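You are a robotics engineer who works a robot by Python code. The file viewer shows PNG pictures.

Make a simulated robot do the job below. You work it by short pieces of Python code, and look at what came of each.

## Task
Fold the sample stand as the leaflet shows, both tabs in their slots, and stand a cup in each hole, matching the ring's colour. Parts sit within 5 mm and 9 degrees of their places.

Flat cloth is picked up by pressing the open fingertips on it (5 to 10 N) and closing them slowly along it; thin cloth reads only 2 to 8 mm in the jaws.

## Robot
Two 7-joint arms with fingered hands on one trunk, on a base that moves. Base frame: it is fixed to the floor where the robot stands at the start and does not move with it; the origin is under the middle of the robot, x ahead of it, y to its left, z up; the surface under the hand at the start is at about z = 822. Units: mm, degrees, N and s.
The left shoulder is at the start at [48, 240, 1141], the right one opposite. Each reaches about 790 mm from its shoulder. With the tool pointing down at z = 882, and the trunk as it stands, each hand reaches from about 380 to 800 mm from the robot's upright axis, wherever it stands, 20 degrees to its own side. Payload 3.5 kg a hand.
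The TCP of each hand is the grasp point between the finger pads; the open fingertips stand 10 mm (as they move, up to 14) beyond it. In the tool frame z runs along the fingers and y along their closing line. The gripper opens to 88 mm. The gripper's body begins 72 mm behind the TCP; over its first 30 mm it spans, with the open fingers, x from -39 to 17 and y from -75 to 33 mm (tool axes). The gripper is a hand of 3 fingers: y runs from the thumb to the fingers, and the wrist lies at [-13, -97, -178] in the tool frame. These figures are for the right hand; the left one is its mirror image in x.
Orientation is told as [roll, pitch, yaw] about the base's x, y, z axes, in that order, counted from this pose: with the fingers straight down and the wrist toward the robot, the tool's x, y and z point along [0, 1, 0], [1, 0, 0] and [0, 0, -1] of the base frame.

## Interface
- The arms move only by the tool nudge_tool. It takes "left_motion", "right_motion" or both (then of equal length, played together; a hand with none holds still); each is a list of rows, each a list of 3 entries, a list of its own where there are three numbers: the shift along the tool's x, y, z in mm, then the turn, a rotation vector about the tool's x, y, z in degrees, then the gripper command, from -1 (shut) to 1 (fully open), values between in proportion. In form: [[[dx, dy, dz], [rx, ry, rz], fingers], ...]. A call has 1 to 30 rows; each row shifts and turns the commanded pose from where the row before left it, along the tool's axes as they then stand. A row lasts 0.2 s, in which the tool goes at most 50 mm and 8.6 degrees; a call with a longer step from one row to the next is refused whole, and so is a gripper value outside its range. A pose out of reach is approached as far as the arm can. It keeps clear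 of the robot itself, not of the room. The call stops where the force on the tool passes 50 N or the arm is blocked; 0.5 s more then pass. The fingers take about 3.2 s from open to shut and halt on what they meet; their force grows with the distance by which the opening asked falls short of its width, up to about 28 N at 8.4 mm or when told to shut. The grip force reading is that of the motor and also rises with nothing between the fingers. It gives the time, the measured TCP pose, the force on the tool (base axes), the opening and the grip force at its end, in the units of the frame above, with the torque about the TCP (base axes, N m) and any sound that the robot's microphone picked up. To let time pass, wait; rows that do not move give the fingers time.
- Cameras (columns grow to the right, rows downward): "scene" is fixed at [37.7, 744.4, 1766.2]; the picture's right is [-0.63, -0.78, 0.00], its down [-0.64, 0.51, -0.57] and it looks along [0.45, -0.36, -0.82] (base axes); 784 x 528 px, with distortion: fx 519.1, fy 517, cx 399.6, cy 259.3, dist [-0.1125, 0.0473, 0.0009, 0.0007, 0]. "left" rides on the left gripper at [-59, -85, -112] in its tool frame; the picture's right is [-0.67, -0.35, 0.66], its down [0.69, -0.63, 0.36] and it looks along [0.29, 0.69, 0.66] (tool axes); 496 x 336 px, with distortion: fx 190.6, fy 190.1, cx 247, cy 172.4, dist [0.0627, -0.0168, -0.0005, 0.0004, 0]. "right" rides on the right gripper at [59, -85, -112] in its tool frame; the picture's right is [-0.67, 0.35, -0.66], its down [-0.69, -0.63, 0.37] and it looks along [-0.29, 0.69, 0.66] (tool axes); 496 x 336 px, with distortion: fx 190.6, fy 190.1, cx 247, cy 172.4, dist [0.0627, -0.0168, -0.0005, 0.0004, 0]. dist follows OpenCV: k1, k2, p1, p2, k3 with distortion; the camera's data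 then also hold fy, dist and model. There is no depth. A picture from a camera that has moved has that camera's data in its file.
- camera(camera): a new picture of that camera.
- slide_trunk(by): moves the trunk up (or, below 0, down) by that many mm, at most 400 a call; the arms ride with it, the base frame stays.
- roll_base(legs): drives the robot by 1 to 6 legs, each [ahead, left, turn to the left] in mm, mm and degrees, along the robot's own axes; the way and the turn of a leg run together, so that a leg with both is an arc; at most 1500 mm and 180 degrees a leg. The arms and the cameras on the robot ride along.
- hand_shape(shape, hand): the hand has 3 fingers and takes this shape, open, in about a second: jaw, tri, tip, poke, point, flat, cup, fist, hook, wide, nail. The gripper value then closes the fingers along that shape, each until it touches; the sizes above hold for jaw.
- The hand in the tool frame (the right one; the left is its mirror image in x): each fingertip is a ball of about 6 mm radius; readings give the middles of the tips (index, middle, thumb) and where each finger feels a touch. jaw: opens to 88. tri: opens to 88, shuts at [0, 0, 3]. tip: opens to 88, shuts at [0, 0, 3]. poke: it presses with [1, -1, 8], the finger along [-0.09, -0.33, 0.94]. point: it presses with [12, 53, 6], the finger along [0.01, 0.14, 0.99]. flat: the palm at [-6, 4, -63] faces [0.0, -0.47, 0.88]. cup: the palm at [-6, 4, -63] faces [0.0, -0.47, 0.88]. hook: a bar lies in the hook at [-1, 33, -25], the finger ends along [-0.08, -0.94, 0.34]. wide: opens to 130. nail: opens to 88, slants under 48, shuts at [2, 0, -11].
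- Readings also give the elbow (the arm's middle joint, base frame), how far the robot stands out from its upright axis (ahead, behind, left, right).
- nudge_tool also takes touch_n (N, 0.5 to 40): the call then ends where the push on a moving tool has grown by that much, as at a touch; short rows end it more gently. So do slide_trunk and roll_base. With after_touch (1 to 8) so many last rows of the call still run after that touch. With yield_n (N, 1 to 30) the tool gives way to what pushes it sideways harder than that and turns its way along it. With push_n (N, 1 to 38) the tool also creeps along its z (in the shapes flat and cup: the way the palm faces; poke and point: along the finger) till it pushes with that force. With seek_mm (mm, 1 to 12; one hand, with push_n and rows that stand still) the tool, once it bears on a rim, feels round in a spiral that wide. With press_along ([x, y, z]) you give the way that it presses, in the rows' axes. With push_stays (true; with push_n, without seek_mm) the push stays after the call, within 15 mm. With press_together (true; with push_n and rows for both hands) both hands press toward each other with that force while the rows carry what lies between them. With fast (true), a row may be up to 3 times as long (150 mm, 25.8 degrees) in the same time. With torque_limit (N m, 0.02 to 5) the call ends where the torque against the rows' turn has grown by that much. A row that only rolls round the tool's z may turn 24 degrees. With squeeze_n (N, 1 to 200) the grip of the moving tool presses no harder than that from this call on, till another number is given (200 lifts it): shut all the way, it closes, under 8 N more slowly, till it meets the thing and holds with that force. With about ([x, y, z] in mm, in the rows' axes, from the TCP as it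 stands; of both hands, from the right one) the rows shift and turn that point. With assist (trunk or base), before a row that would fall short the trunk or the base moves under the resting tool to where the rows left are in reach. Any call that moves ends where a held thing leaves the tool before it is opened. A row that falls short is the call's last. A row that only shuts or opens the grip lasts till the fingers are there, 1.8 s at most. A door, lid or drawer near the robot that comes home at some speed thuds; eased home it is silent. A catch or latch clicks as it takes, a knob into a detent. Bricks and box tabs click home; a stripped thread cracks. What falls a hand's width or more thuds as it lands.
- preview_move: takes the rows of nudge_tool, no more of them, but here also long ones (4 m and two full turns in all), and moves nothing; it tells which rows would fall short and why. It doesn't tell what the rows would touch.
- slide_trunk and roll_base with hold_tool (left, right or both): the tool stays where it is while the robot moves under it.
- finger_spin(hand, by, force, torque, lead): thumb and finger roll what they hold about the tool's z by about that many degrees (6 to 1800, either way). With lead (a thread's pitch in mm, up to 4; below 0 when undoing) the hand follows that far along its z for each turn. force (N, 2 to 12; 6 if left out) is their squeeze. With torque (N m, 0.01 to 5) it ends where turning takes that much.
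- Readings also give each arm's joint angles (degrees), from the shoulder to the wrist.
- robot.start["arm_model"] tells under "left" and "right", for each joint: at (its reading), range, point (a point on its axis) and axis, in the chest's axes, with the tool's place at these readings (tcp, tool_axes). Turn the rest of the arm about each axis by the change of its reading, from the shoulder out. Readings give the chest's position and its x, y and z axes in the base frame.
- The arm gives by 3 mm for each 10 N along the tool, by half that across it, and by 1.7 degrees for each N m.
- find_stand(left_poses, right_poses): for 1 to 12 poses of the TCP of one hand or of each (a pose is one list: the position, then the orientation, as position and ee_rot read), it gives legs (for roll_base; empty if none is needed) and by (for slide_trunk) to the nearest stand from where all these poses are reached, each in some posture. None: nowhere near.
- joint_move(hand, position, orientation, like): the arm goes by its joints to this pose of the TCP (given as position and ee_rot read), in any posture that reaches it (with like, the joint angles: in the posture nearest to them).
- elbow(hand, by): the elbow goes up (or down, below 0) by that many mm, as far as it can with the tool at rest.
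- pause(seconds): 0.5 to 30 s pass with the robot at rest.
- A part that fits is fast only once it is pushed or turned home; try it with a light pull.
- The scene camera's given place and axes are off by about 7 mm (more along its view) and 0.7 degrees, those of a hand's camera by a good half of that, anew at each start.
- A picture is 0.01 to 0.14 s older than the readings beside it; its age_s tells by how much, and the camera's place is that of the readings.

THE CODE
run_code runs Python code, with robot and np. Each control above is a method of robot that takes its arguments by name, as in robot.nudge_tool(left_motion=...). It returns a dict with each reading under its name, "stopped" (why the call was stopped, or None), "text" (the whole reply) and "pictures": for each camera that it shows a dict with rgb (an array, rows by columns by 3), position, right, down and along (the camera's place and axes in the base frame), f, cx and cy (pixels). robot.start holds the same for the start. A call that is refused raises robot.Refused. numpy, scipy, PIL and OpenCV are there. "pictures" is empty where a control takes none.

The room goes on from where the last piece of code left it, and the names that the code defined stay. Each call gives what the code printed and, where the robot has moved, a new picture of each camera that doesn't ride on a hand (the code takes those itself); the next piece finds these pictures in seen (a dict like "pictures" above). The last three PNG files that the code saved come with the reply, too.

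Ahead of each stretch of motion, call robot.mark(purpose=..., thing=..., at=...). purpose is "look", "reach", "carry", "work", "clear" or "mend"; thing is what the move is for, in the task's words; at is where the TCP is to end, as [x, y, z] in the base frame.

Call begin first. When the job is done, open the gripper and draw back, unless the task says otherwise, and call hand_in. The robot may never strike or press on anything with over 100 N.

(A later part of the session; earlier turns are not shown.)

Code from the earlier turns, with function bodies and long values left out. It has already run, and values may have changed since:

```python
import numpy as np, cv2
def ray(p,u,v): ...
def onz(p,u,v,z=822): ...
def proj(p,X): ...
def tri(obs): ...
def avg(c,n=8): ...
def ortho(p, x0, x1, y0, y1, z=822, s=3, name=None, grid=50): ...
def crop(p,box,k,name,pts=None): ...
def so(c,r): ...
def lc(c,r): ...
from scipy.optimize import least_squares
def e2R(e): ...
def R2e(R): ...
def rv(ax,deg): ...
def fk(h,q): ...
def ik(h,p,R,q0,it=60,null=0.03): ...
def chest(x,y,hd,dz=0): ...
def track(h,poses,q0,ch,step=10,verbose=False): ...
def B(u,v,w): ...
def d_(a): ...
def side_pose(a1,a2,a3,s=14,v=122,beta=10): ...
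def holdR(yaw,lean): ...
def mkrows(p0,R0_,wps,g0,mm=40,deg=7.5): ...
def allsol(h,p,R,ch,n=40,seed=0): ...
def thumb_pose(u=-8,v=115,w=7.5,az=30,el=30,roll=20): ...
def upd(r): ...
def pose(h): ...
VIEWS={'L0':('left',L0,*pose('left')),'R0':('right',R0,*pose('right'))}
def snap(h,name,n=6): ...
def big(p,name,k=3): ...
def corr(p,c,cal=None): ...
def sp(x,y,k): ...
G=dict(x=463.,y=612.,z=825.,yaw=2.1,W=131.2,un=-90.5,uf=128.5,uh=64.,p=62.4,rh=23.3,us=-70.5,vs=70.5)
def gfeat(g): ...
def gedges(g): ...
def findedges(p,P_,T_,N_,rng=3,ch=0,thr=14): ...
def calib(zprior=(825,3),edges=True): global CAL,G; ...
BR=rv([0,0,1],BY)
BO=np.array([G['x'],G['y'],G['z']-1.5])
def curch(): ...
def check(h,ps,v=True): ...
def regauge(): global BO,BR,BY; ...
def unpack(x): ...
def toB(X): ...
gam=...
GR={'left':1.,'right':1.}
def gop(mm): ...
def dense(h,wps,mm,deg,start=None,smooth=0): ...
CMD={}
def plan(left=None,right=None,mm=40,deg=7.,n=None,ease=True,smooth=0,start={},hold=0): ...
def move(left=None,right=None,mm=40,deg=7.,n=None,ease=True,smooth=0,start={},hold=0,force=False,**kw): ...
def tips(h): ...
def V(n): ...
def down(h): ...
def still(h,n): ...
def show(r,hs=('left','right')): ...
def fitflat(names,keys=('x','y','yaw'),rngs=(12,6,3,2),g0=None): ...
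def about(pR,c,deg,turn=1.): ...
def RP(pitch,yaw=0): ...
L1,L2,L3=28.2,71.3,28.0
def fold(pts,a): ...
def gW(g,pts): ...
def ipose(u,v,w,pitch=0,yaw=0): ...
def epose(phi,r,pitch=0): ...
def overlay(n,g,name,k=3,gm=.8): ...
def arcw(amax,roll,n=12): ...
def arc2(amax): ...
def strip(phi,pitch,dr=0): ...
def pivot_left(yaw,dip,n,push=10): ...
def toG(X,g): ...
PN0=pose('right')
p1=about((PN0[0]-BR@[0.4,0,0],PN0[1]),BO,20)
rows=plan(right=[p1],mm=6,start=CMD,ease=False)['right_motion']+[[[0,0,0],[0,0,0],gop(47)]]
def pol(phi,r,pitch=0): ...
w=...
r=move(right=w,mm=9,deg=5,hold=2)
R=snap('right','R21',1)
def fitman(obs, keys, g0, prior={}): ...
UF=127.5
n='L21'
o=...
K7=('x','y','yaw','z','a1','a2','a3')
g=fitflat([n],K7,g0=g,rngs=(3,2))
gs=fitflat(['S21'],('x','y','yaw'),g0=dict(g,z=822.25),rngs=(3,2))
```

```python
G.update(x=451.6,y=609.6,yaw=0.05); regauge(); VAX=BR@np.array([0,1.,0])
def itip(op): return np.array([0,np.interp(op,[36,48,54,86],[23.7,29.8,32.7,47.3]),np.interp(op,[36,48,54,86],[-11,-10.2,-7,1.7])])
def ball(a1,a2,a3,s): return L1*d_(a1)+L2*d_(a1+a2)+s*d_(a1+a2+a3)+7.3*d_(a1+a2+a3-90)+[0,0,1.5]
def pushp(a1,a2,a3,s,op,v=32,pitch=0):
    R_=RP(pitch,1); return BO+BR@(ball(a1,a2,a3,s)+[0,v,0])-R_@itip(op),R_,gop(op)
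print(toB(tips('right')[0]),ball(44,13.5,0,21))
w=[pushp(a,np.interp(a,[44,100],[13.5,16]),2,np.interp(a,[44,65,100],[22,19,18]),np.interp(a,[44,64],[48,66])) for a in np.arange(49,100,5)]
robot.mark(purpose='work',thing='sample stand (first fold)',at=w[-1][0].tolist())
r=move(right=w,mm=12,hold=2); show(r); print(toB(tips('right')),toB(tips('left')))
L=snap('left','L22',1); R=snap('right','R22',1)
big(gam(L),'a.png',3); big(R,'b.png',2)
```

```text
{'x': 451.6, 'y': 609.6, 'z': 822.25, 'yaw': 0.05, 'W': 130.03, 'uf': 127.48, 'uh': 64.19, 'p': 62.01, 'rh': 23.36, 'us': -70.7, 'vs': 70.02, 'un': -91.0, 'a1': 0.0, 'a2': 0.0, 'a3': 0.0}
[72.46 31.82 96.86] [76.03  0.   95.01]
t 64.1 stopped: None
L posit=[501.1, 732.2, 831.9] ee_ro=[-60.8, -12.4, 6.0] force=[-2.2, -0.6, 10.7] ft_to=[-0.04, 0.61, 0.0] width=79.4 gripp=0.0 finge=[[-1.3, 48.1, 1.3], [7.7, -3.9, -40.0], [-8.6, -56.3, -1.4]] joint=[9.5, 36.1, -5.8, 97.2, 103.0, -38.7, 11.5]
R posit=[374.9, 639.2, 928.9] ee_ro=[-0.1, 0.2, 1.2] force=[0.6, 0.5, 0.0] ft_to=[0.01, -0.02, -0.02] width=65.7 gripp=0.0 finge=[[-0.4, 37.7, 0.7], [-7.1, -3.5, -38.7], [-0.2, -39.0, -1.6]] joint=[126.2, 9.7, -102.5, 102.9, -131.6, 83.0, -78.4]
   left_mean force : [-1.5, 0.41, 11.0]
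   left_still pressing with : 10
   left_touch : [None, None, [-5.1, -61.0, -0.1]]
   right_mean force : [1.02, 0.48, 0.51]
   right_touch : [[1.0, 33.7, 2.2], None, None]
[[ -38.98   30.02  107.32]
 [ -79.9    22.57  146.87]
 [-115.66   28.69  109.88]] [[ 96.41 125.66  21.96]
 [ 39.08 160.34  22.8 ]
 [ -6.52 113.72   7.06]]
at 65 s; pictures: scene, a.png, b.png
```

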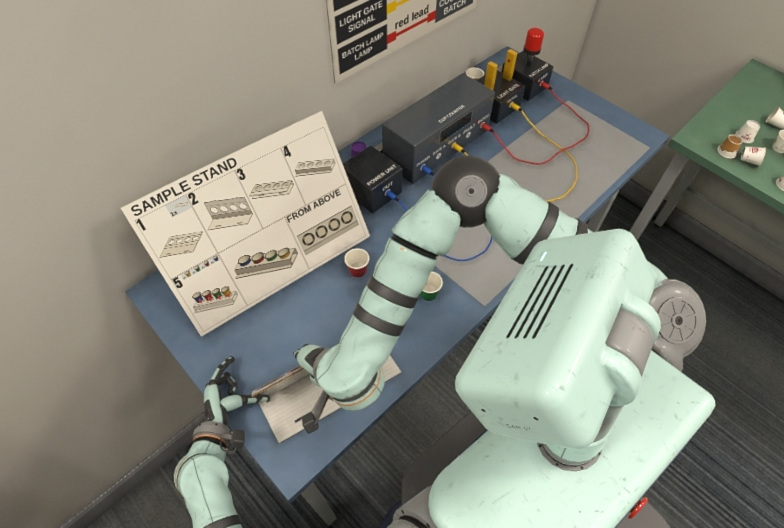

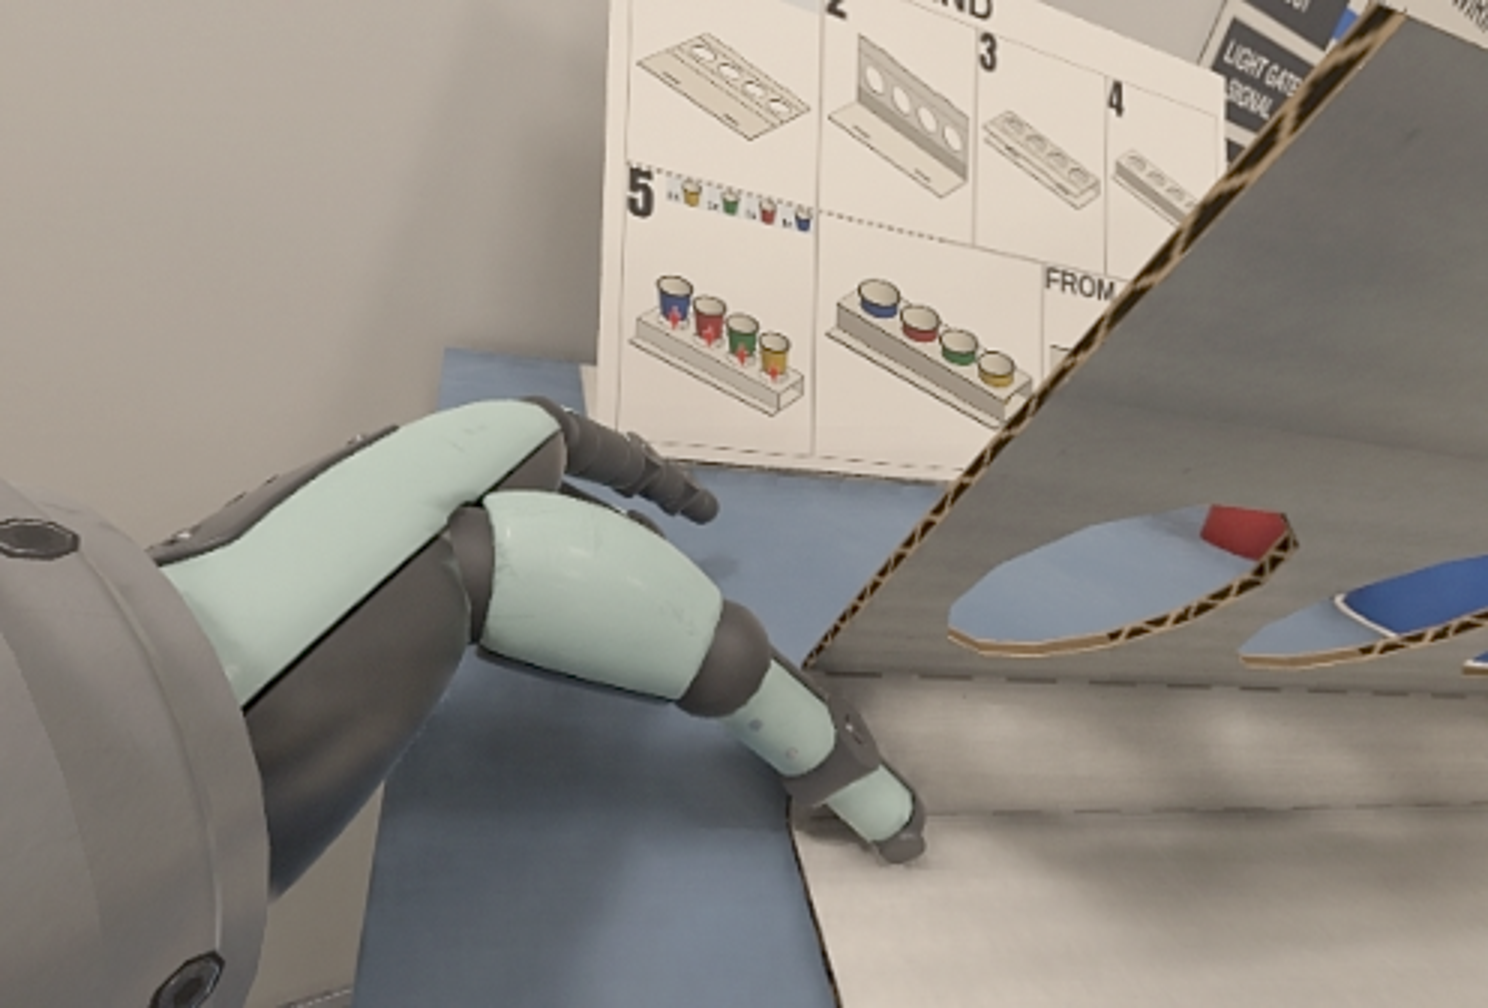

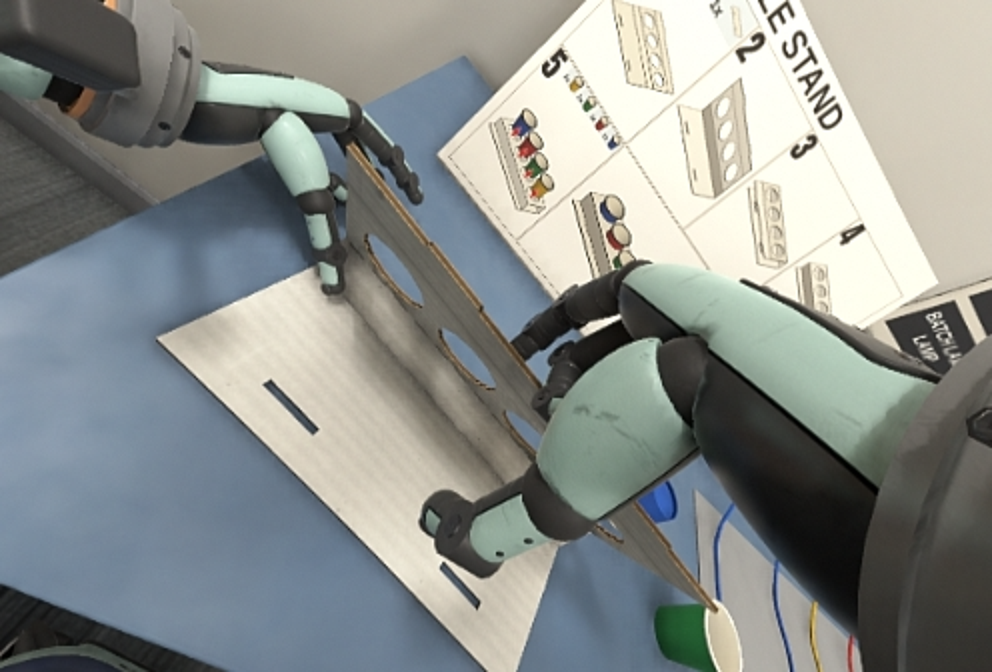

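```python
n='L22'; o=[(n,sp(1402,12,3),(UF,130)),(n,sp(960,816,3),(0,None)),(n,sp(1425,807,3),(0,None)),(n,sp(925,677,3),(L1,None)),(n,sp(1425,693,3),(L1,None)),(n,sp(812,673,3),(L1,130)),(n,sp(790,822,3),(0,130))]
n='R22'; o2=[(n,sp(157,339,2),(-91,130)),(n,sp(291,407,2),(-70.7,70)),(n,sp(460,586,2),(-70.7,-70)),(n,sp(346,143,2),(UF,130)),(n,sp(715,612,2),(UF,-130))]
g=fitman(o+o2,K7,dict(G,a1=80,a2=40,z=823,yaw=-6))
print(toG(tips('left'),g),toG(tips('right'),g))
VIEWS['S22']=('scene',seen['scene'],None,None); gs=fitflat(['S22'],('x','y','yaw'),g0=dict(g,z=822.25),rngs=(3,2))
crop(V('S22'),(190,300,430,470),6,'a.png',gedges(g)[0])
```

```text
{'x': 435.3, 'y': 609.7, 'yaw': -7.3, 'z': 822.6, 'a1': 66.0, 'a2': 47.2, 'a3': 19.3} rms 0.58
[[ 95.62 139.04  20.13]
 [ 34.3  166.06  20.97]
 [ -4.92 113.96   5.22]] [[ -26.34   26.78  105.48]
 [ -65.96   14.13  145.03]
 [-102.21   15.6   108.05]]
['S22'] [435.67 610.34  -6.77] med 0.72 64
at 65 s; pictures: a.png
```

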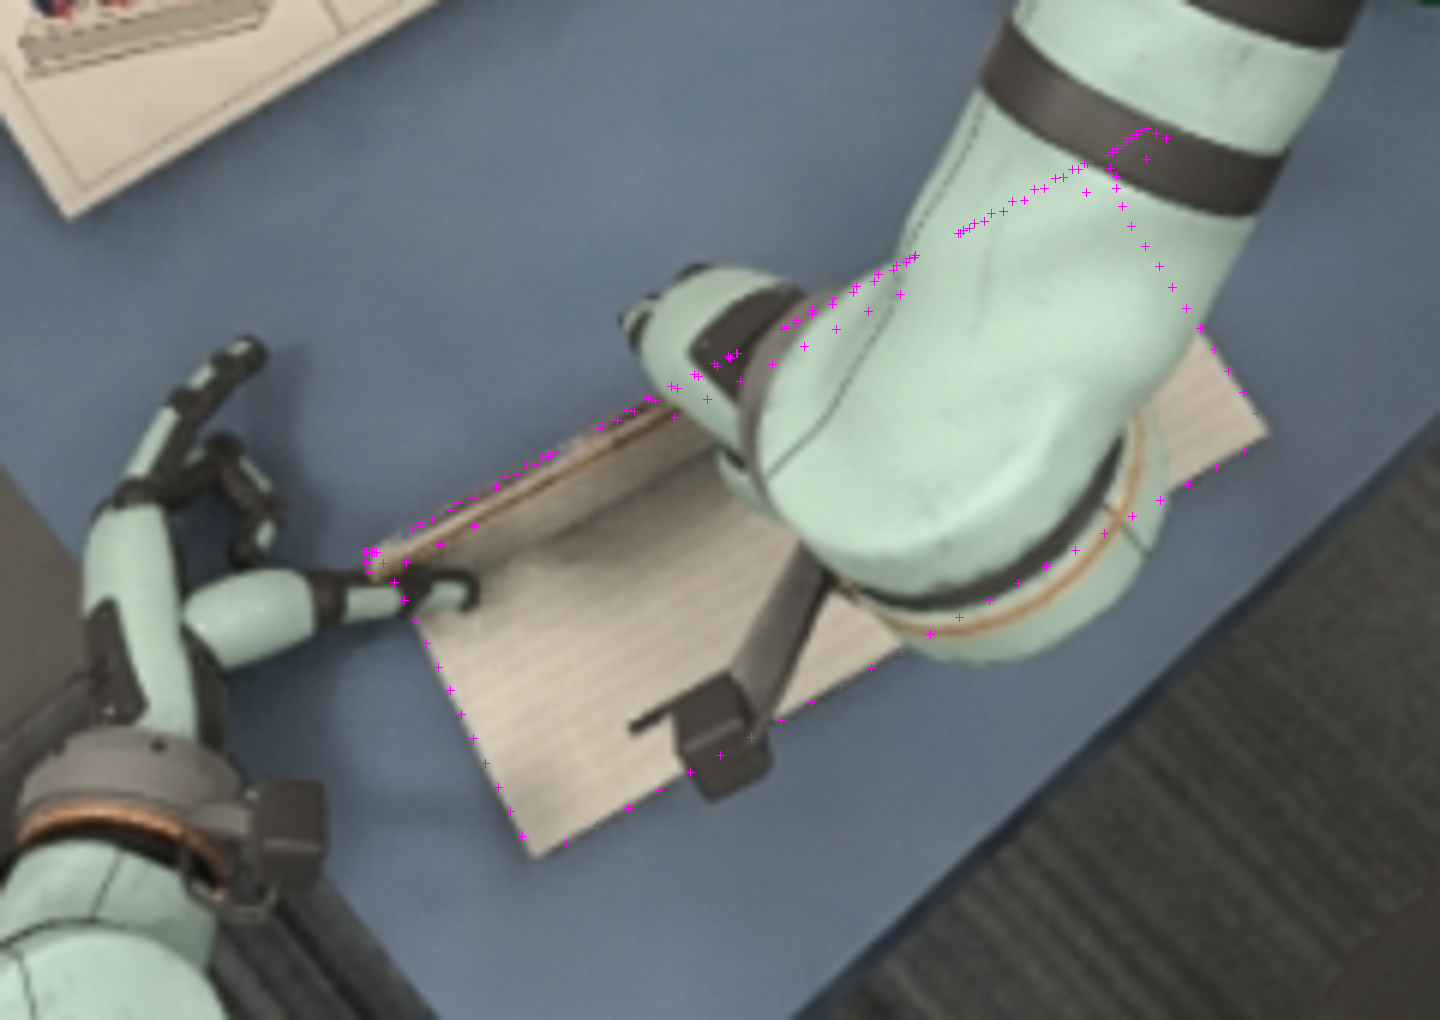

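```python
g=fitman(o+o2+[('L22',sp(1300,432,3),(L1+L2,None)),('L22',sp(1040,397,3),(L1+L2,130))],K7,g)
G.update(x=435.4,y=609.9,yaw=-7.1); regauge(); VAX=BR@np.array([0,1.,0])
h2=gW(g,[L1,0,0])[0]; b0=tips('right')[0]; t0,R0c=pose('right')
w=[(h2+rv(VAX,-a)@(b0-h2)-(b0-t0),R0c) for a in np.linspace(5,38,8)]
robot.mark(purpose='work',thing='sample stand (second fold)',at=w[-1][0].tolist())
r=move(right=w,mm=11,hold=3); show(r); print(toB(tips('right')),toB(tips('left')))
L=snap('left','L23',1); R=snap('right','R23',1)
big(gam(L),'a.png',3); big(R,'b.png',3)
```

```text
{'x': 435.4, 'y': 609.6, 'yaw': -7.4, 'z': 822.1, 'a1': 63.5, 'a2': 53.9, 'a3': 5.4} rms 0.63
{'x': 435.4, 'y': 609.9, 'z': 822.25, 'yaw': -7.1, 'W': 130.03, 'uf': 127.48, 'uh': 64.19, 'p': 62.01, 'rh': 23.36, 'us': -70.7, 'vs': 70.02, 'un': -91.0, 'a1': 0.0, 'a2': 0.0, 'a3': 0.0}
t 67.0 stopped: None
L posit=[498.6, 733.7, 833.5] ee_ro=[-61.0, -12.3, 6.0] force=[0.0, -0.3, 9.9] ft_to=[-0.09, 0.63, 0.01] width=79.4 gripp=0.0 finge=[[-1.3, 48.1, 1.3], [7.7, -3.9, -40.0], [-8.6, -56.3, -1.4]] joint=[9.5, 36.0, -5.8, 97.1, 103.1, -38.7, 11.3]
R posit=[334.8, 645.0, 888.9] ee_ro=[-0.2, 0.2, 1.1] force=[1.6, 0.3, 1.1] ft_to=[-0.01, -0.05, 0.01] width=65.2 gripp=0.0 finge=[[0.0, 39.2, -0.7], [-7.1, -3.5, -38.7], [-0.2, -39.0, -1.6]] joint=[121.6, 3.3, -102.4, 104.6, -139.0, 88.8, -72.6]
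   left_mean force : [-0.74, -0.11, 9.85]
   left_still pressing with : 10
   left_touch : [None, None, [-5.2, -60.9, 0.1]]
   right_mean force : [0.36, -0.17, 0.21]
   right_touch : [[1.4, 38.9, 5.9], None, None]
[[ -65.37   27.99   68.71]
 [-106.5    15.02  106.88]
 [-142.73   16.64   69.88]] [[ 93.48 139.57  23.49]
 [ 32.3  166.9   24.28]
 [ -7.2  114.93   8.77]]
at 67 s; pictures: scene, a.png, b.png
```

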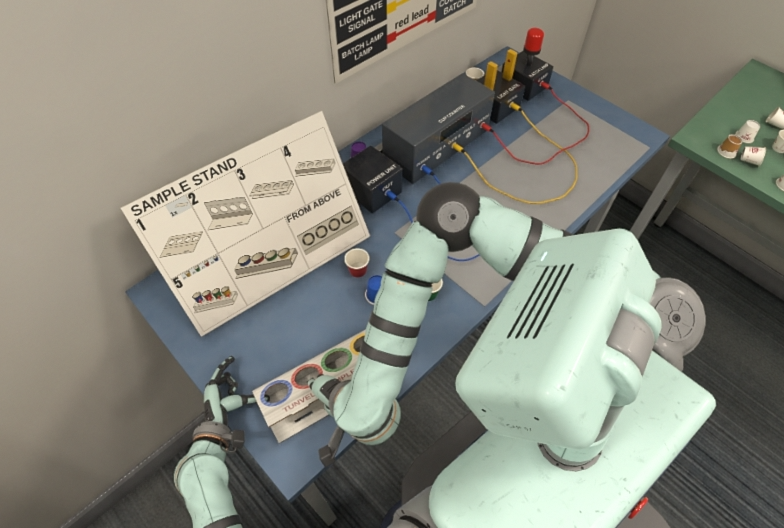

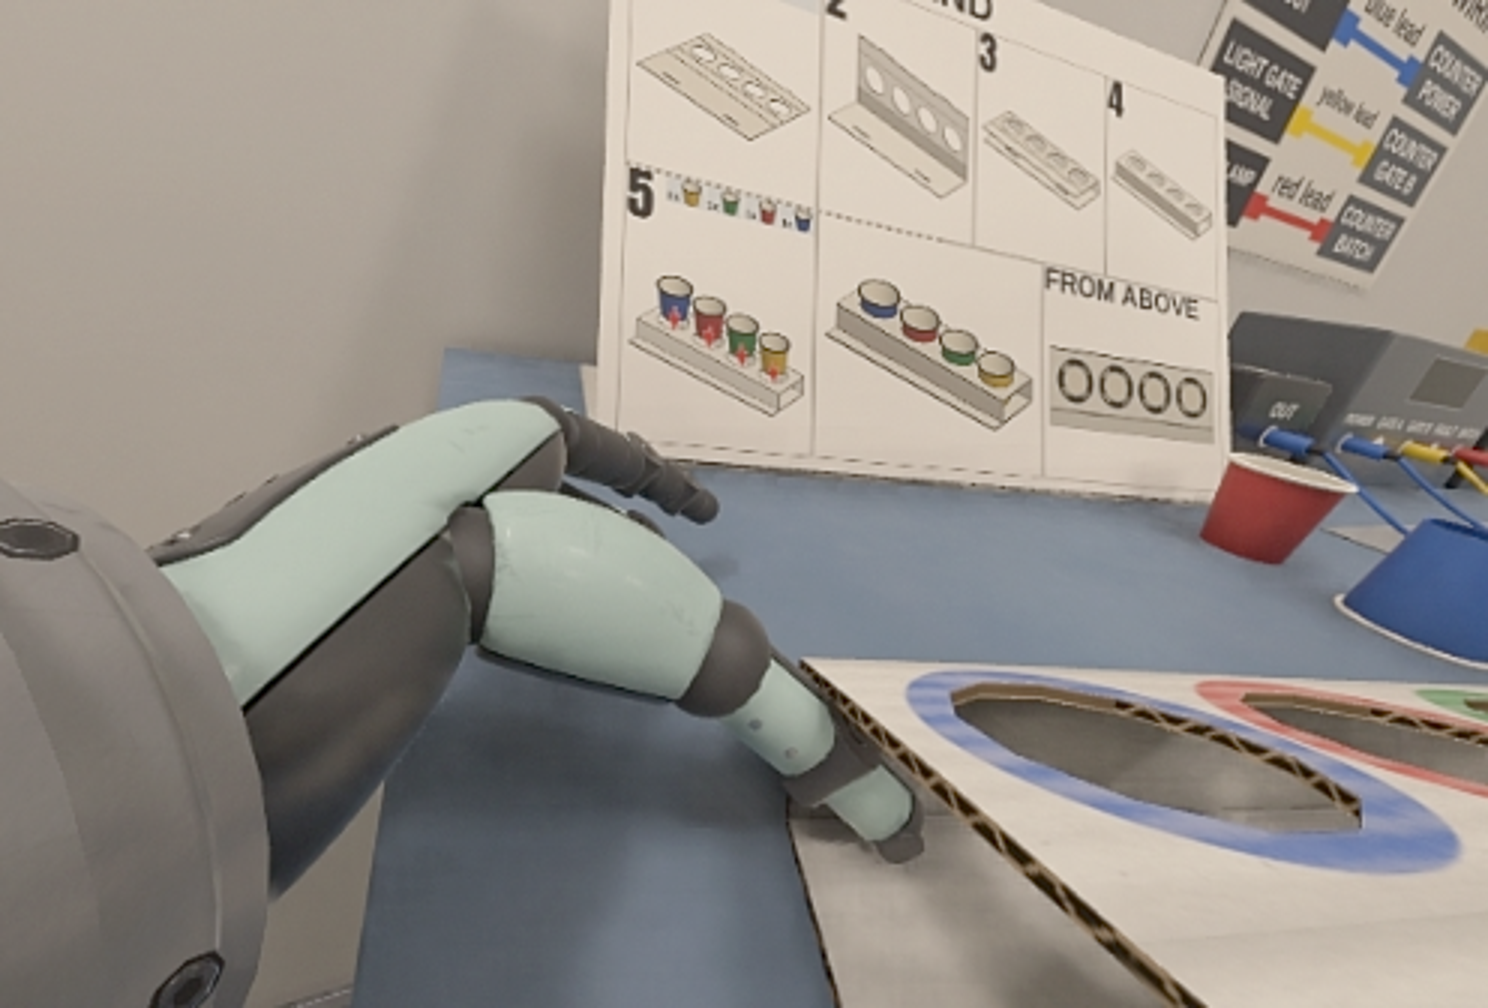

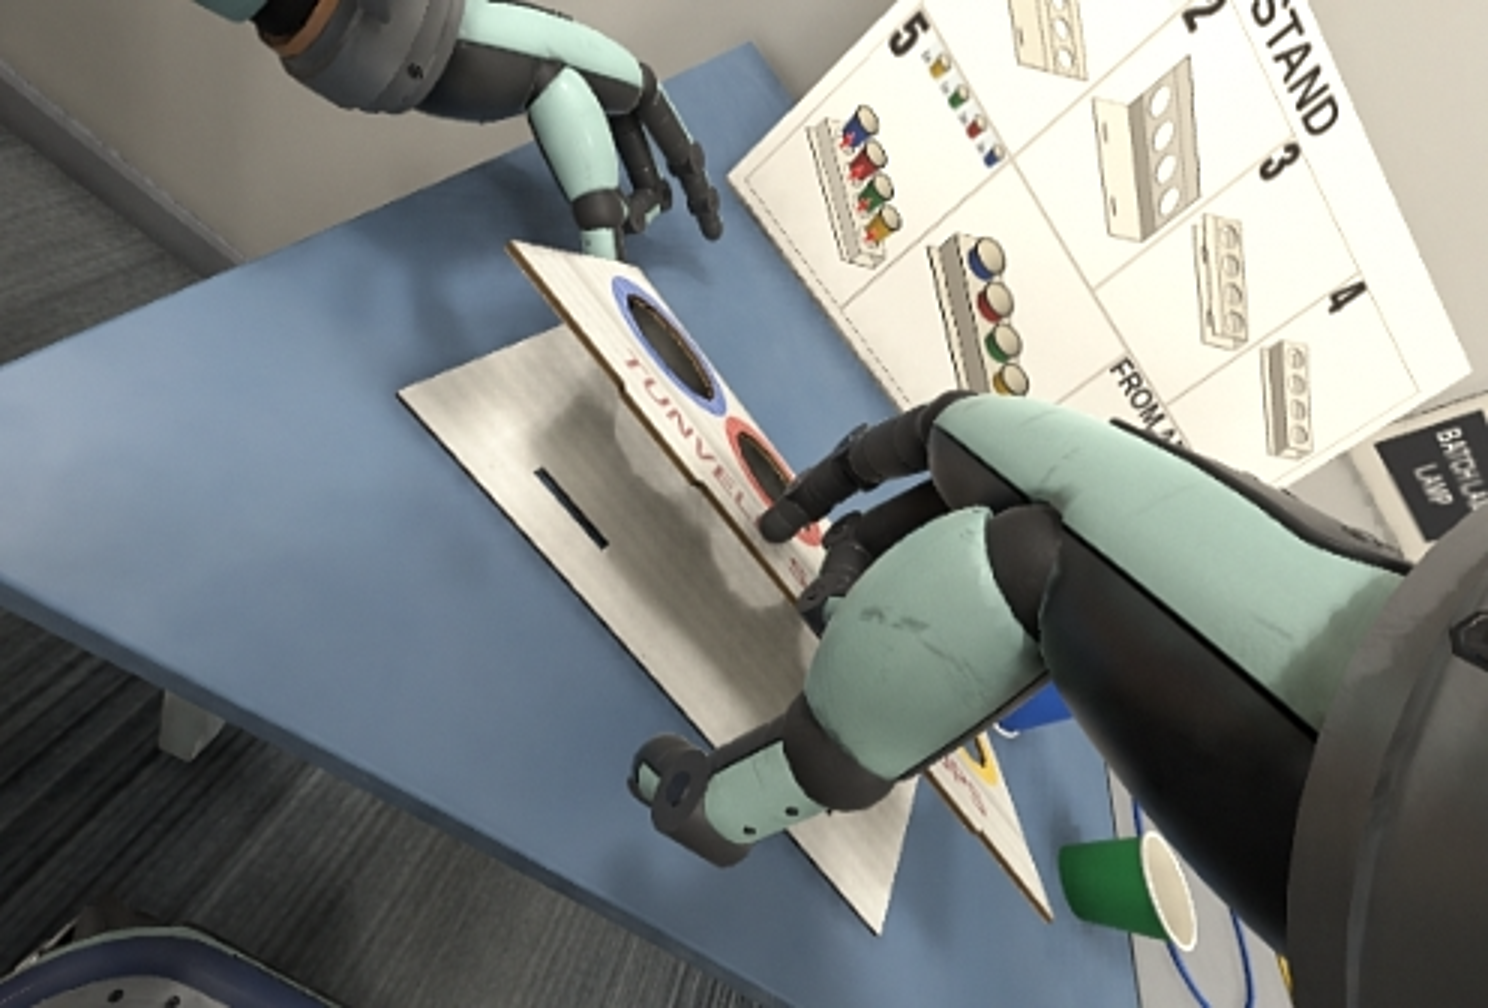

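```python
TH=1.8
n='L23'; o=[(n,sp(803,659,3),(L1+.01,130,-TH)),(n,sp(790,822,3),(0,130)),(n,sp(1400,908,3),(L1+L2,None,-TH)),(n,sp(1140,940,3),(L1+L2,130,-TH)),(n,sp(1400,677,3),(L1+.01,None,-TH))]
n='R23'; o2=[(n,sp(398,392,3),(-91,130)),(n,sp(571,507,3),(-70.7,70)),(n,sp(880,934,3),(-91,-130)),(n,sp(507,246,3),(UF,130)),(n,sp(1051,923,3),(UF,-130))]
g=fitman(o+o2,K7,dict(G,a1=64,a2=90,a3=5))
print(toG(tips('left'),g),toG(tips('right'),g))
def itip(op): return np.array([0,np.interp(op,[36,48,54,66,86],[23.7,29.8,32.7,38.8,47.3]),np.interp(op,[36,48,54,66,86],[-11,-10.2,-7,-.3,1.7])])
def bp(u,v,w,op=86,pitch=0,yaw=0):
    R_=RP(pitch,yaw); return B(u,v,w)-R_@itip(op),R_,gop(op+2*(op>84))
for v,pt,yw in [(50,0,0),(50,10,0),(50,10,-15)]:
    print(v,pt,yw); check('right',[bp(-85,v,55,yaw=yw),bp(-95,v,42,yaw=yw),bp(-90,v,22,pitch=pt/2,yaw=yw),bp(-68,v,12,pitch=pt,yaw=yw),bp(-66,v,42,yaw=yw),bp(-66,-62,38,yaw=yw)])
```

```text
{'x': 437.0, 'y': 609.4, 'yaw': -7.1, 'z': 822.5, 'a1': 62.4, 'a2': 94.2, 'a3': 2.1} rms 0.56
[[ 91.78 139.9   21.73]
 [ 30.58 167.2   22.52]
 [ -8.89 115.22   7.01]] [[ -67.02   28.26   66.95]
 [-108.16   15.27  105.12]
 [-144.39   16.88   68.12]]
50 0 0
[124, -7, -102, 95, -133, 93, -69] 0 elb [298, 460, 1226] wr [213, 675, 1055]
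[124, -9, -103, 94, -132, 91, -65] 0 elb [291, 470, 1222] wr [203, 676, 1042]
[123, -11, -106, 92, -132, 88, -64] 0 elb [289, 475, 1211] wr [208, 676, 1022]
[121, -11, -109, 90, -131, 84, -64] 0 elb [294, 470, 1205] wr [229, 673, 1012]
[125, -8, -106, 92, -128, 85, -66] 0 elb [294, 464, 1230] wr [231, 673, 1042]
[128, 4, -114, 119, -137, 82, -48] 0 elb [316, 415, 1265] wr [218, 562, 1038]
every row is in reach
50 10 0
[124, -7, -102, 95, -133, 93, -69] 0 elb [298, 460, 1226] wr [213, 675, 1055]
[124, -9, -103, 94, -132, 91, -65] 0 elb [291, 470, 1222] wr [203, 676, 1042]
[125, -15, -108, 92, -134, 90, -61] 0 elb [276, 489, 1209] wr [193, 678, 1009]
[125, -18, -113, 88, -136, 90, -59] 0 elb [268, 498, 1199] wr [201, 677, 985]
[126, -8, -107, 92, -128, 84, -66] 0 elb [293, 465, 1231] wr [231, 673, 1042]
[128, 4, -114, 119, -137, 82, -48] 0 elb [315, 416, 1266] wr [218, 562, 1038]
right hand would fall short: row 3, 4 (row 3: the arm would meet the robot's body; short by 26.0 mm and 5.0 degrees; another posture of the arm reaches the last pose; with assist the robot looks for a place from which the rows are in reach)
50 10 -15
[126, -13, -102, 83, -123, 97, -65] 0 elb [278, 485, 1220] wr [219, 713, 1055]
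[126, -15, -103, 83, -123, 96, -63] 0 elb [272, 492, 1214] wr [209, 714, 1042]
[125, -20, -107, 80, -125, 96, -59] 0 elb [259, 506, 1197] wr [199, 715, 1009]
[122, -20, -111, 77, -130, 97, -59] 17 elb [264, 503, 1185] wr [221, 712, 992]
[124, -13, -105, 81, -123, 94, -66] 0 elb [283, 482, 1211] wr [238, 710, 1042]
[125, 1, -110, 110, -129, 90, -48] 0 elb [315, 427, 1249] wr [224, 599, 1038]
right hand would fall short: row 1, 2, 3, 4, 5 (row 1: the arm would meet the robot's body; short by 16.0 mm and 7.0 degrees; another posture of the arm reaches the last pose; with assist the robot looks for a place from which the rows are in reach)
at 70 s; pictures: scene
```

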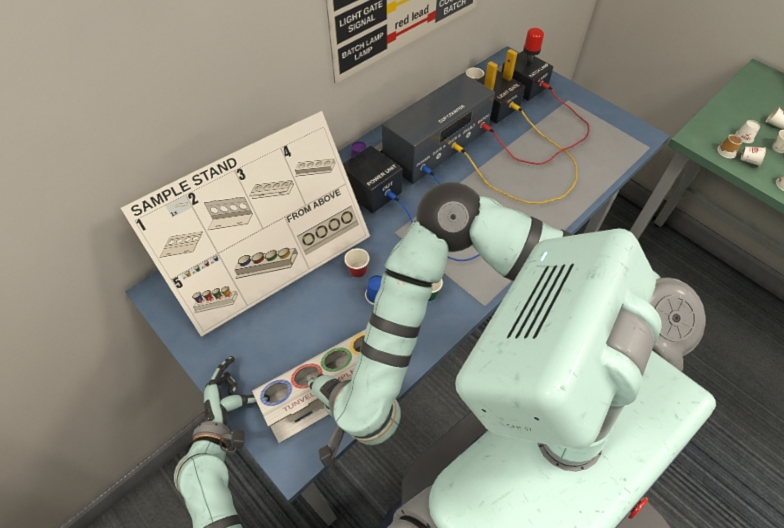

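```python
G.update(x=436.0,y=609.7,yaw=-7.1); regauge()
w=[bp(-50,29,92,74,yaw=6),bp(-28,30,115,82,yaw=3),bp(0,31,130,86,yaw=0)]
robot.mark(purpose='reach',thing='sample stand (front wall)',at=w[-1][0].tolist())
r=move(right=w,mm=25); show(r); print(toB(tips('right')))
L=snap('left','L24',1); R=snap('right','R24',1)
big(gam(L),'a.png',3); big(R,'b.png',3)
```

```text
{'x': 436.0, 'y': 609.7, 'z': 822.25, 'yaw': -7.1, 'W': 130.03, 'uf': 127.48, 'uh': 64.19, 'p': 62.01, 'rh': 23.36, 'us': -70.7, 'vs': 70.02, 'un': -91.0, 'a1': 0.0, 'a2': 0.0, 'a3': 0.0}
t 71.7 stopped: None
L posit=[498.7, 733.7, 833.4] ee_ro=[-61.0, -12.3, 6.0] force=[-1.4, -0.4, 9.7] ft_to=[-0.07, 0.64, 0.01] width=79.4 gripp=0.1 finge=[[-1.3, 48.1, 1.3], [7.7, -3.9, -40.0], [-8.6, -56.3, -1.4]] joint=[9.5, 36.0, -5.9, 97.1, 103.1, -38.7, 11.4]
R posit=[393.3, 647.8, 952.3] ee_ro=[0.3, 0.0, -6.8] force=[0.2, 0.3, 0.0] ft_to=[-0.03, 0.01, 0.02] width=83.1 gripp=0.1 finge=[[0.8, 50.4, 1.6], [-7.1, -3.5, -38.7], [0.2, -49.9, 0.9]] joint=[125.8, 9.2, -99.2, 96.5, -129.3, 89.9, -82.2]
   left_still pressing with : 10
   left_touch : [None, None, [-4.2, -61.9, -0.1]]
[[  3.31  33.6  129.95]
 [-50.54  25.21 170.21]
 [-96.98  32.47 130.65]]
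at 72 s; pictures: scene, a.png, b.png
```

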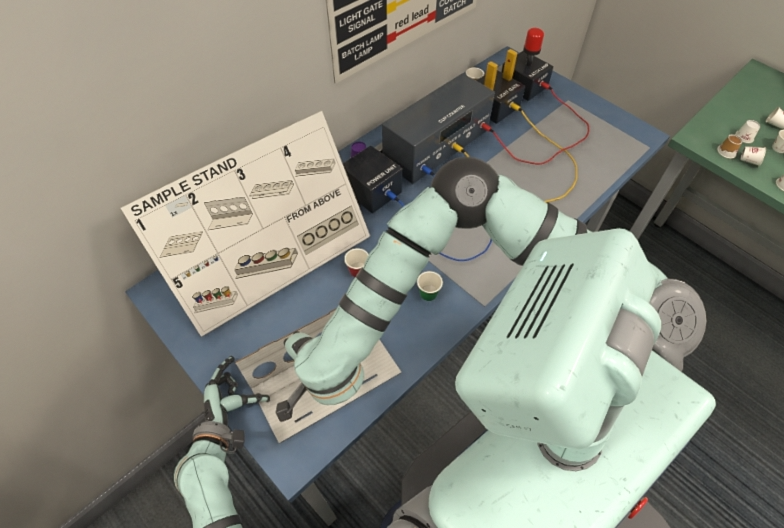

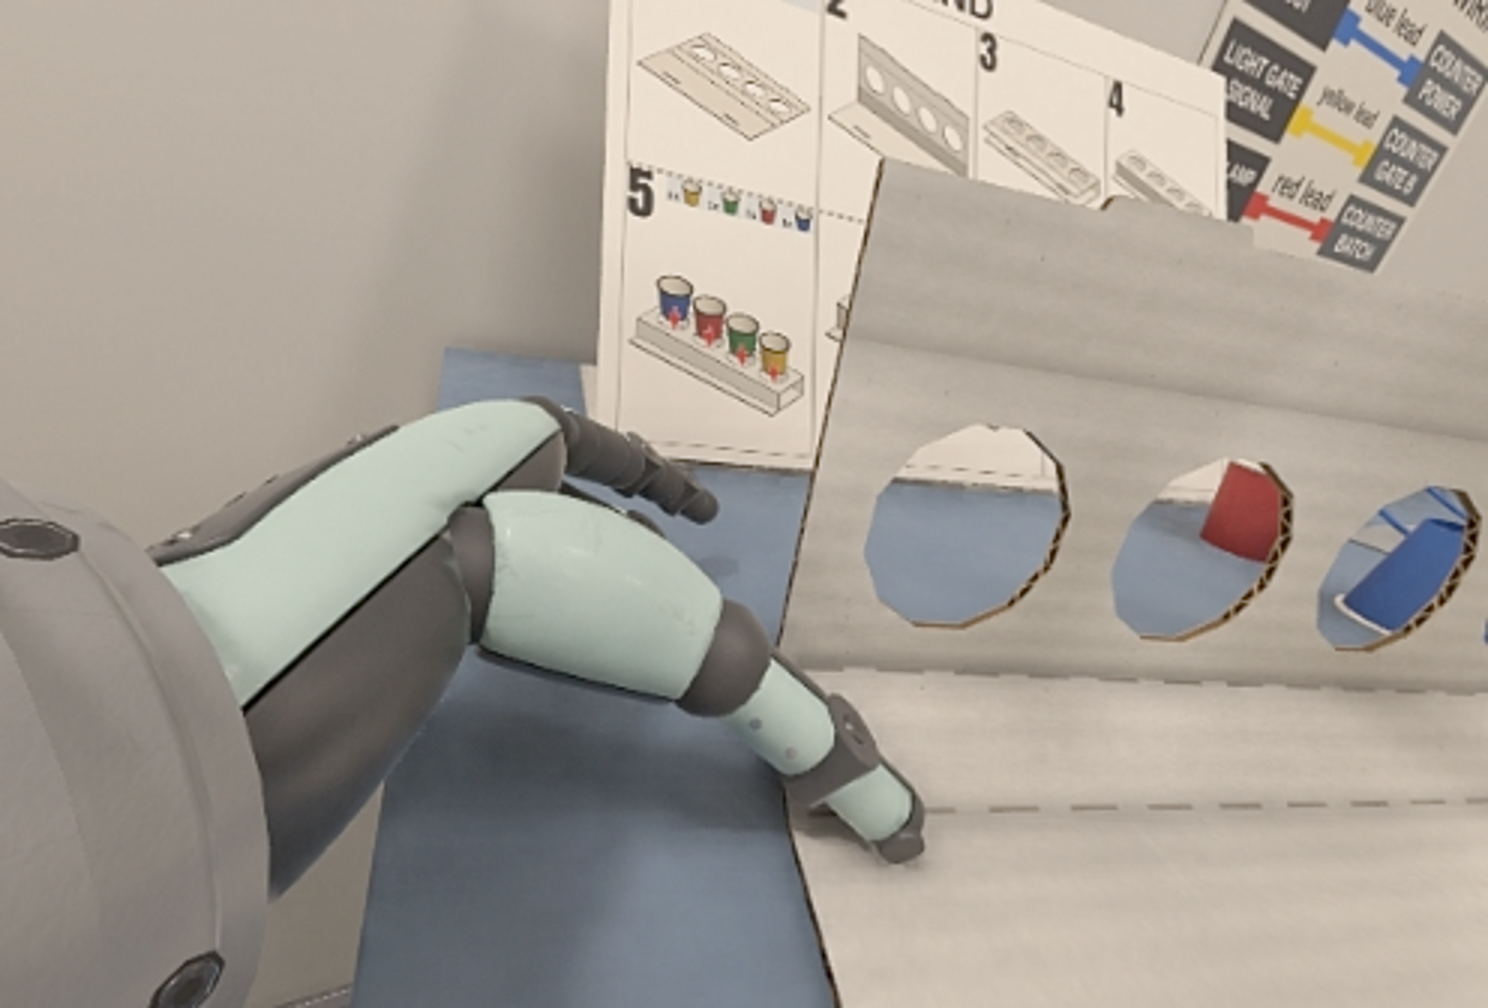

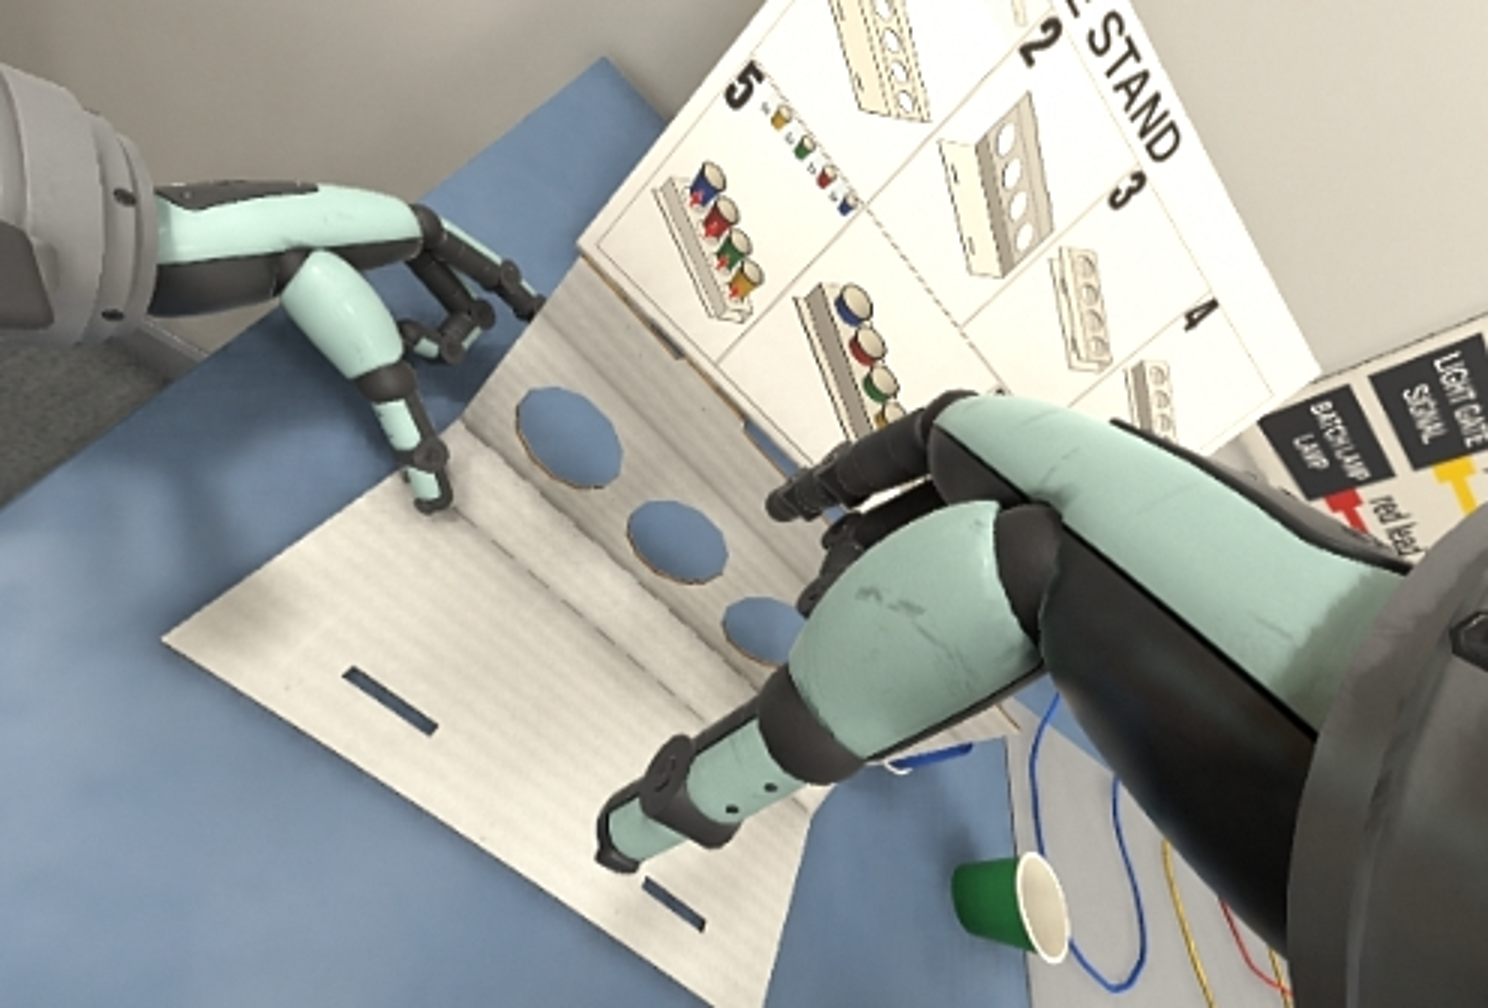

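```python
n='L24'; o=[(n,sp(885,158,3),(UF,130)),(n,sp(1000,810,3),(0,None)),(n,sp(1420,801,3),(0,None)),(n,sp(900,671,3),(L1,None)),(n,sp(1440,692,3),(L1,None)),(n,sp(1200,396,3),(L1+L2,None))]
n='R24'; o2=[(n,sp(161,638,3),(-91,130)),(n,sp(390,701,3),(-70.7,70)),(n,sp(675,904,3),(-70.7,-70)),(n,sp(578,256,3),(UF,130)),(n,sp(1020,735,3),(UF,-130)),(n,sp(461,419,3),(L1,130))]
g=fitman(o+o2,K7,dict(G,a1=30,a2=45,a3=0)); g24=fitflat(['R24'],K7,g0=g,rngs=(3,2)); print(toG(gW(g24,[UF,0,0]),g24))
```

```text
{'x': 436.3, 'y': 610.1, 'yaw': -7.3, 'z': 823.1, 'a1': 31.0, 'a2': 61.5, 'a3': -28.1} rms 0.56
['R24'] [436.36 609.89  -7.33 820.64  31.17  54.03  -3.06] med 0.18 117
[[ 33.93   0.   113.38]]
at 72 s; pictures: none, as the robot has not moved
```

```python
G.update(x=436.2,y=609.9,yaw=-7.25); regauge(); VAX=BR@np.array([0,1.,0])
def ttip(op): return np.array([0,-np.interp(op,[36,48,54,66,86],[24,31,33.3,39,50]),np.interp(op,[36,48,54,66,86],[-11.3,-10.7,-8.1,-1.6,.9])])
def tp(u,v,w,op=86,pitch=0,yaw=0):
    R_=RP(pitch,yaw); return B(u,v,w)-R_@ttip(op),R_,gop(op+2*(op>84))
LH=dict(az=28,el=35,roll=14)
pl=thumb_pose(u=-33,v=106,w=11,**LH)
for nm,pt in dict(index=[0,48,2],midPIP=[10,27,-20],midDIP=[9,4,-22],cam=[-59,-85,-112],wrist=[13,-97,-178]).items(): print(nm,toB(pl[0]+pl[1]@pt))
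print(R2e(pl[1]))
wl=[(pose('left')[0]+[-3,0,14],pose('left')[1]),thumb_pose(u=-31,v=107,w=17,**LH),pl]
wr=[tp(20,25,131),tp(46,25,122),tp(45,25,104)]
check('left',wl); check('right',wr+[tp(-40,25,105),tp(-89,25,46),tp(-80,25,12,pitch=8)])
```

```text
{'x': 436.2, 'y': 609.9, 'z': 822.25, 'yaw': -7.25, 'W': 130.03, 'uf': 127.48, 'uh': 64.19, 'p': 62.01, 'rh': 23.36, 'us': -70.7, 'vs': 70.02, 'un': -91.0, 'a1': 0.0, 'a2': 0.0, 'a3': 0.0}
index [ 58.19 138.08  29.95]
midPIP [ 29.89 153.05  30.46]
midDIP [  7.97 146.23  27.84]
cam [-105.45  140.55  115.87]
wrist [-145.32  227.84   94.12]
[-54.18 -11.43  12.61]
[9, 37, -5, 99, 102, -39, 15] 0 elb [85, 926, 900] wr [369, 883, 900]
[2, 39, -7, 113, 68, -34, 44] 0 elb [48, 935, 904] wr [323, 855, 921]
[1, 39, -7, 113, 68, -33, 43] 0 elb [45, 934, 904] wr [321, 854, 915]
every row is in reach
[121, 11, -106, 78, -123, 78, -97] 0 elb [338, 376, 1253] wr [411, 626, 1130]
[119, 10, -107, 72, -121, 75, -100] 0 elb [342, 378, 1239] wr [437, 622, 1121]
[118, 9, -108, 71, -122, 74, -98] 0 elb [343, 381, 1229] wr [436, 622, 1103]
[124, 8, -108, 88, -124, 78, -83] 0 elb [329, 393, 1261] wr [352, 633, 1104]
[122, 1, -111, 92, -129, 79, -71] 0 elb [322, 422, 1233] wr [303, 639, 1045]
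[122, -6, -117, 89, -136, 80, -63] 0 elb [309, 449, 1215] wr [288, 641, 1003]
every row is in reach
at 74 s; pictures: scene
```

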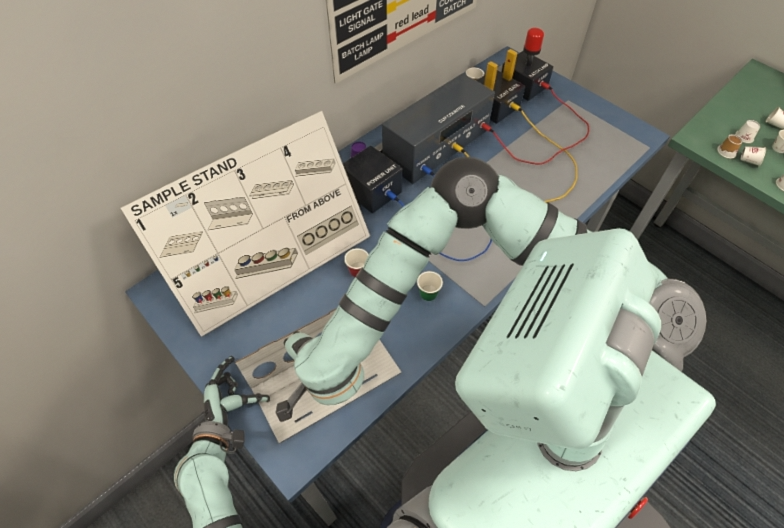

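```python
pl=thumb_pose(u=-33,v=106,w=14.5,**LH)
wl=[(pose('left')[0]+[-3,0,17],pose('left')[1]),thumb_pose(u=-31,v=107,w=20,**LH),pl]
robot.mark(purpose='reach',thing='sample stand (base and front wall)',at=pl[0].tolist())
r=move(left=wl,right=wr,mm=28); show(r); print(toB(tips('left')),toB(tips('right')))
e=np.array([-33,106,0])-toB(tips('left')[2]); e[2]=min(0,10.5+e[2]); d=pose('left')[1].T@(BR@e)/2
robot.mark(purpose='work',thing='sample stand (hold the base down)',at=(pl[0]-[0,0,10]).tolist())
r=upd(robot.nudge_tool(left_motion=[[d.tolist(),[0,0,0],1]]*2+still('left',2),push_n=10,press_along=down('left'),push_stays=True)); show(r,['left']); print(toB(tips('left')))
L=snap('left','L25',1); R=snap('right','R25',1)
g=fitflat(['L25'],('x','y','yaw','z','a1','a2'),g0=dict(g24,z=822.5),rngs=(8,4,2)); overlay('L25',g,'a.png',2); big(R,'b.png',2)
```

```text
t 76.9 stopped: None
L posit=[466.4, 727.5, 841.1] ee_ro=[-54.2, -12.5, 12.4] force=[-0.4, -0.3, 1.9] ft_to=[-0.02, 0.09, 0.02] width=77.7 gripp=0.1 finge=[[-1.3, 48.1, 1.3], [7.7, -3.9, -40.0], [-1.4, -49.7, 0.9]] joint=[1.1, 36.1, -5.5, 113.6, 68.1, -35.5, 40.9]
R posit=[535.1, 620.5, 924.2] ee_ro=[-0.2, 0.1, -7.2] force=[-0.5, 0.2, -0.1] ft_to=[-0.03, -0.01, 0.0] width=83.1 gripp=0.0 finge=[[0.8, 50.4, 1.6], [-7.1, -3.5, -38.7], [0.2, -49.9, 0.9]] joint=[115.0, 11.2, -103.8, 73.2, -128.0, 78.0, -100.2]
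   left_touch : [None, None, [3.8, -57.3, 4.3]]
[[ 59.89 134.53  31.04]
 [ -4.39 152.74  36.25]
 [-30.18 102.65  10.18]] [[147.17  23.83 101.76]
 [ 93.35  16.03 142.18]
 [ 46.87  23.15 102.63]]
t 78.3 stopped: None
L posit=[465.4, 731.3, 837.2] ee_ro=[-54.5, -11.9, 12.5] force=[2.9, 0.3, 8.6] ft_to=[-0.11, 0.37, 0.02] width=77.7 gripp=0.1 finge=[[-1.3, 48.1, 1.3], [7.7, -3.9, -40.0], [-2.9, -51.2, 0.4]] joint=[0.7, 36.9, -5.7, 113.1, 69.6, -34.5, 39.8]
   left_mean force : [1.32, 0.11, 6.64]
   left_still pressing with : 10
   left_touch : [None, None, [2.1, -57.7, 1.1]]
   right_mean force : [0.0, -0.03, -0.35]
[[ 58.5  138.29  26.66]
 [ -5.75 156.5   32.24]
 [-33.24 105.15   7.97]]
['L25'] [436.32 613.78  -7.28 819.88  39.9   43.24] med 0.21 69
at 79 s; pictures: scene, a.png, b.png
```

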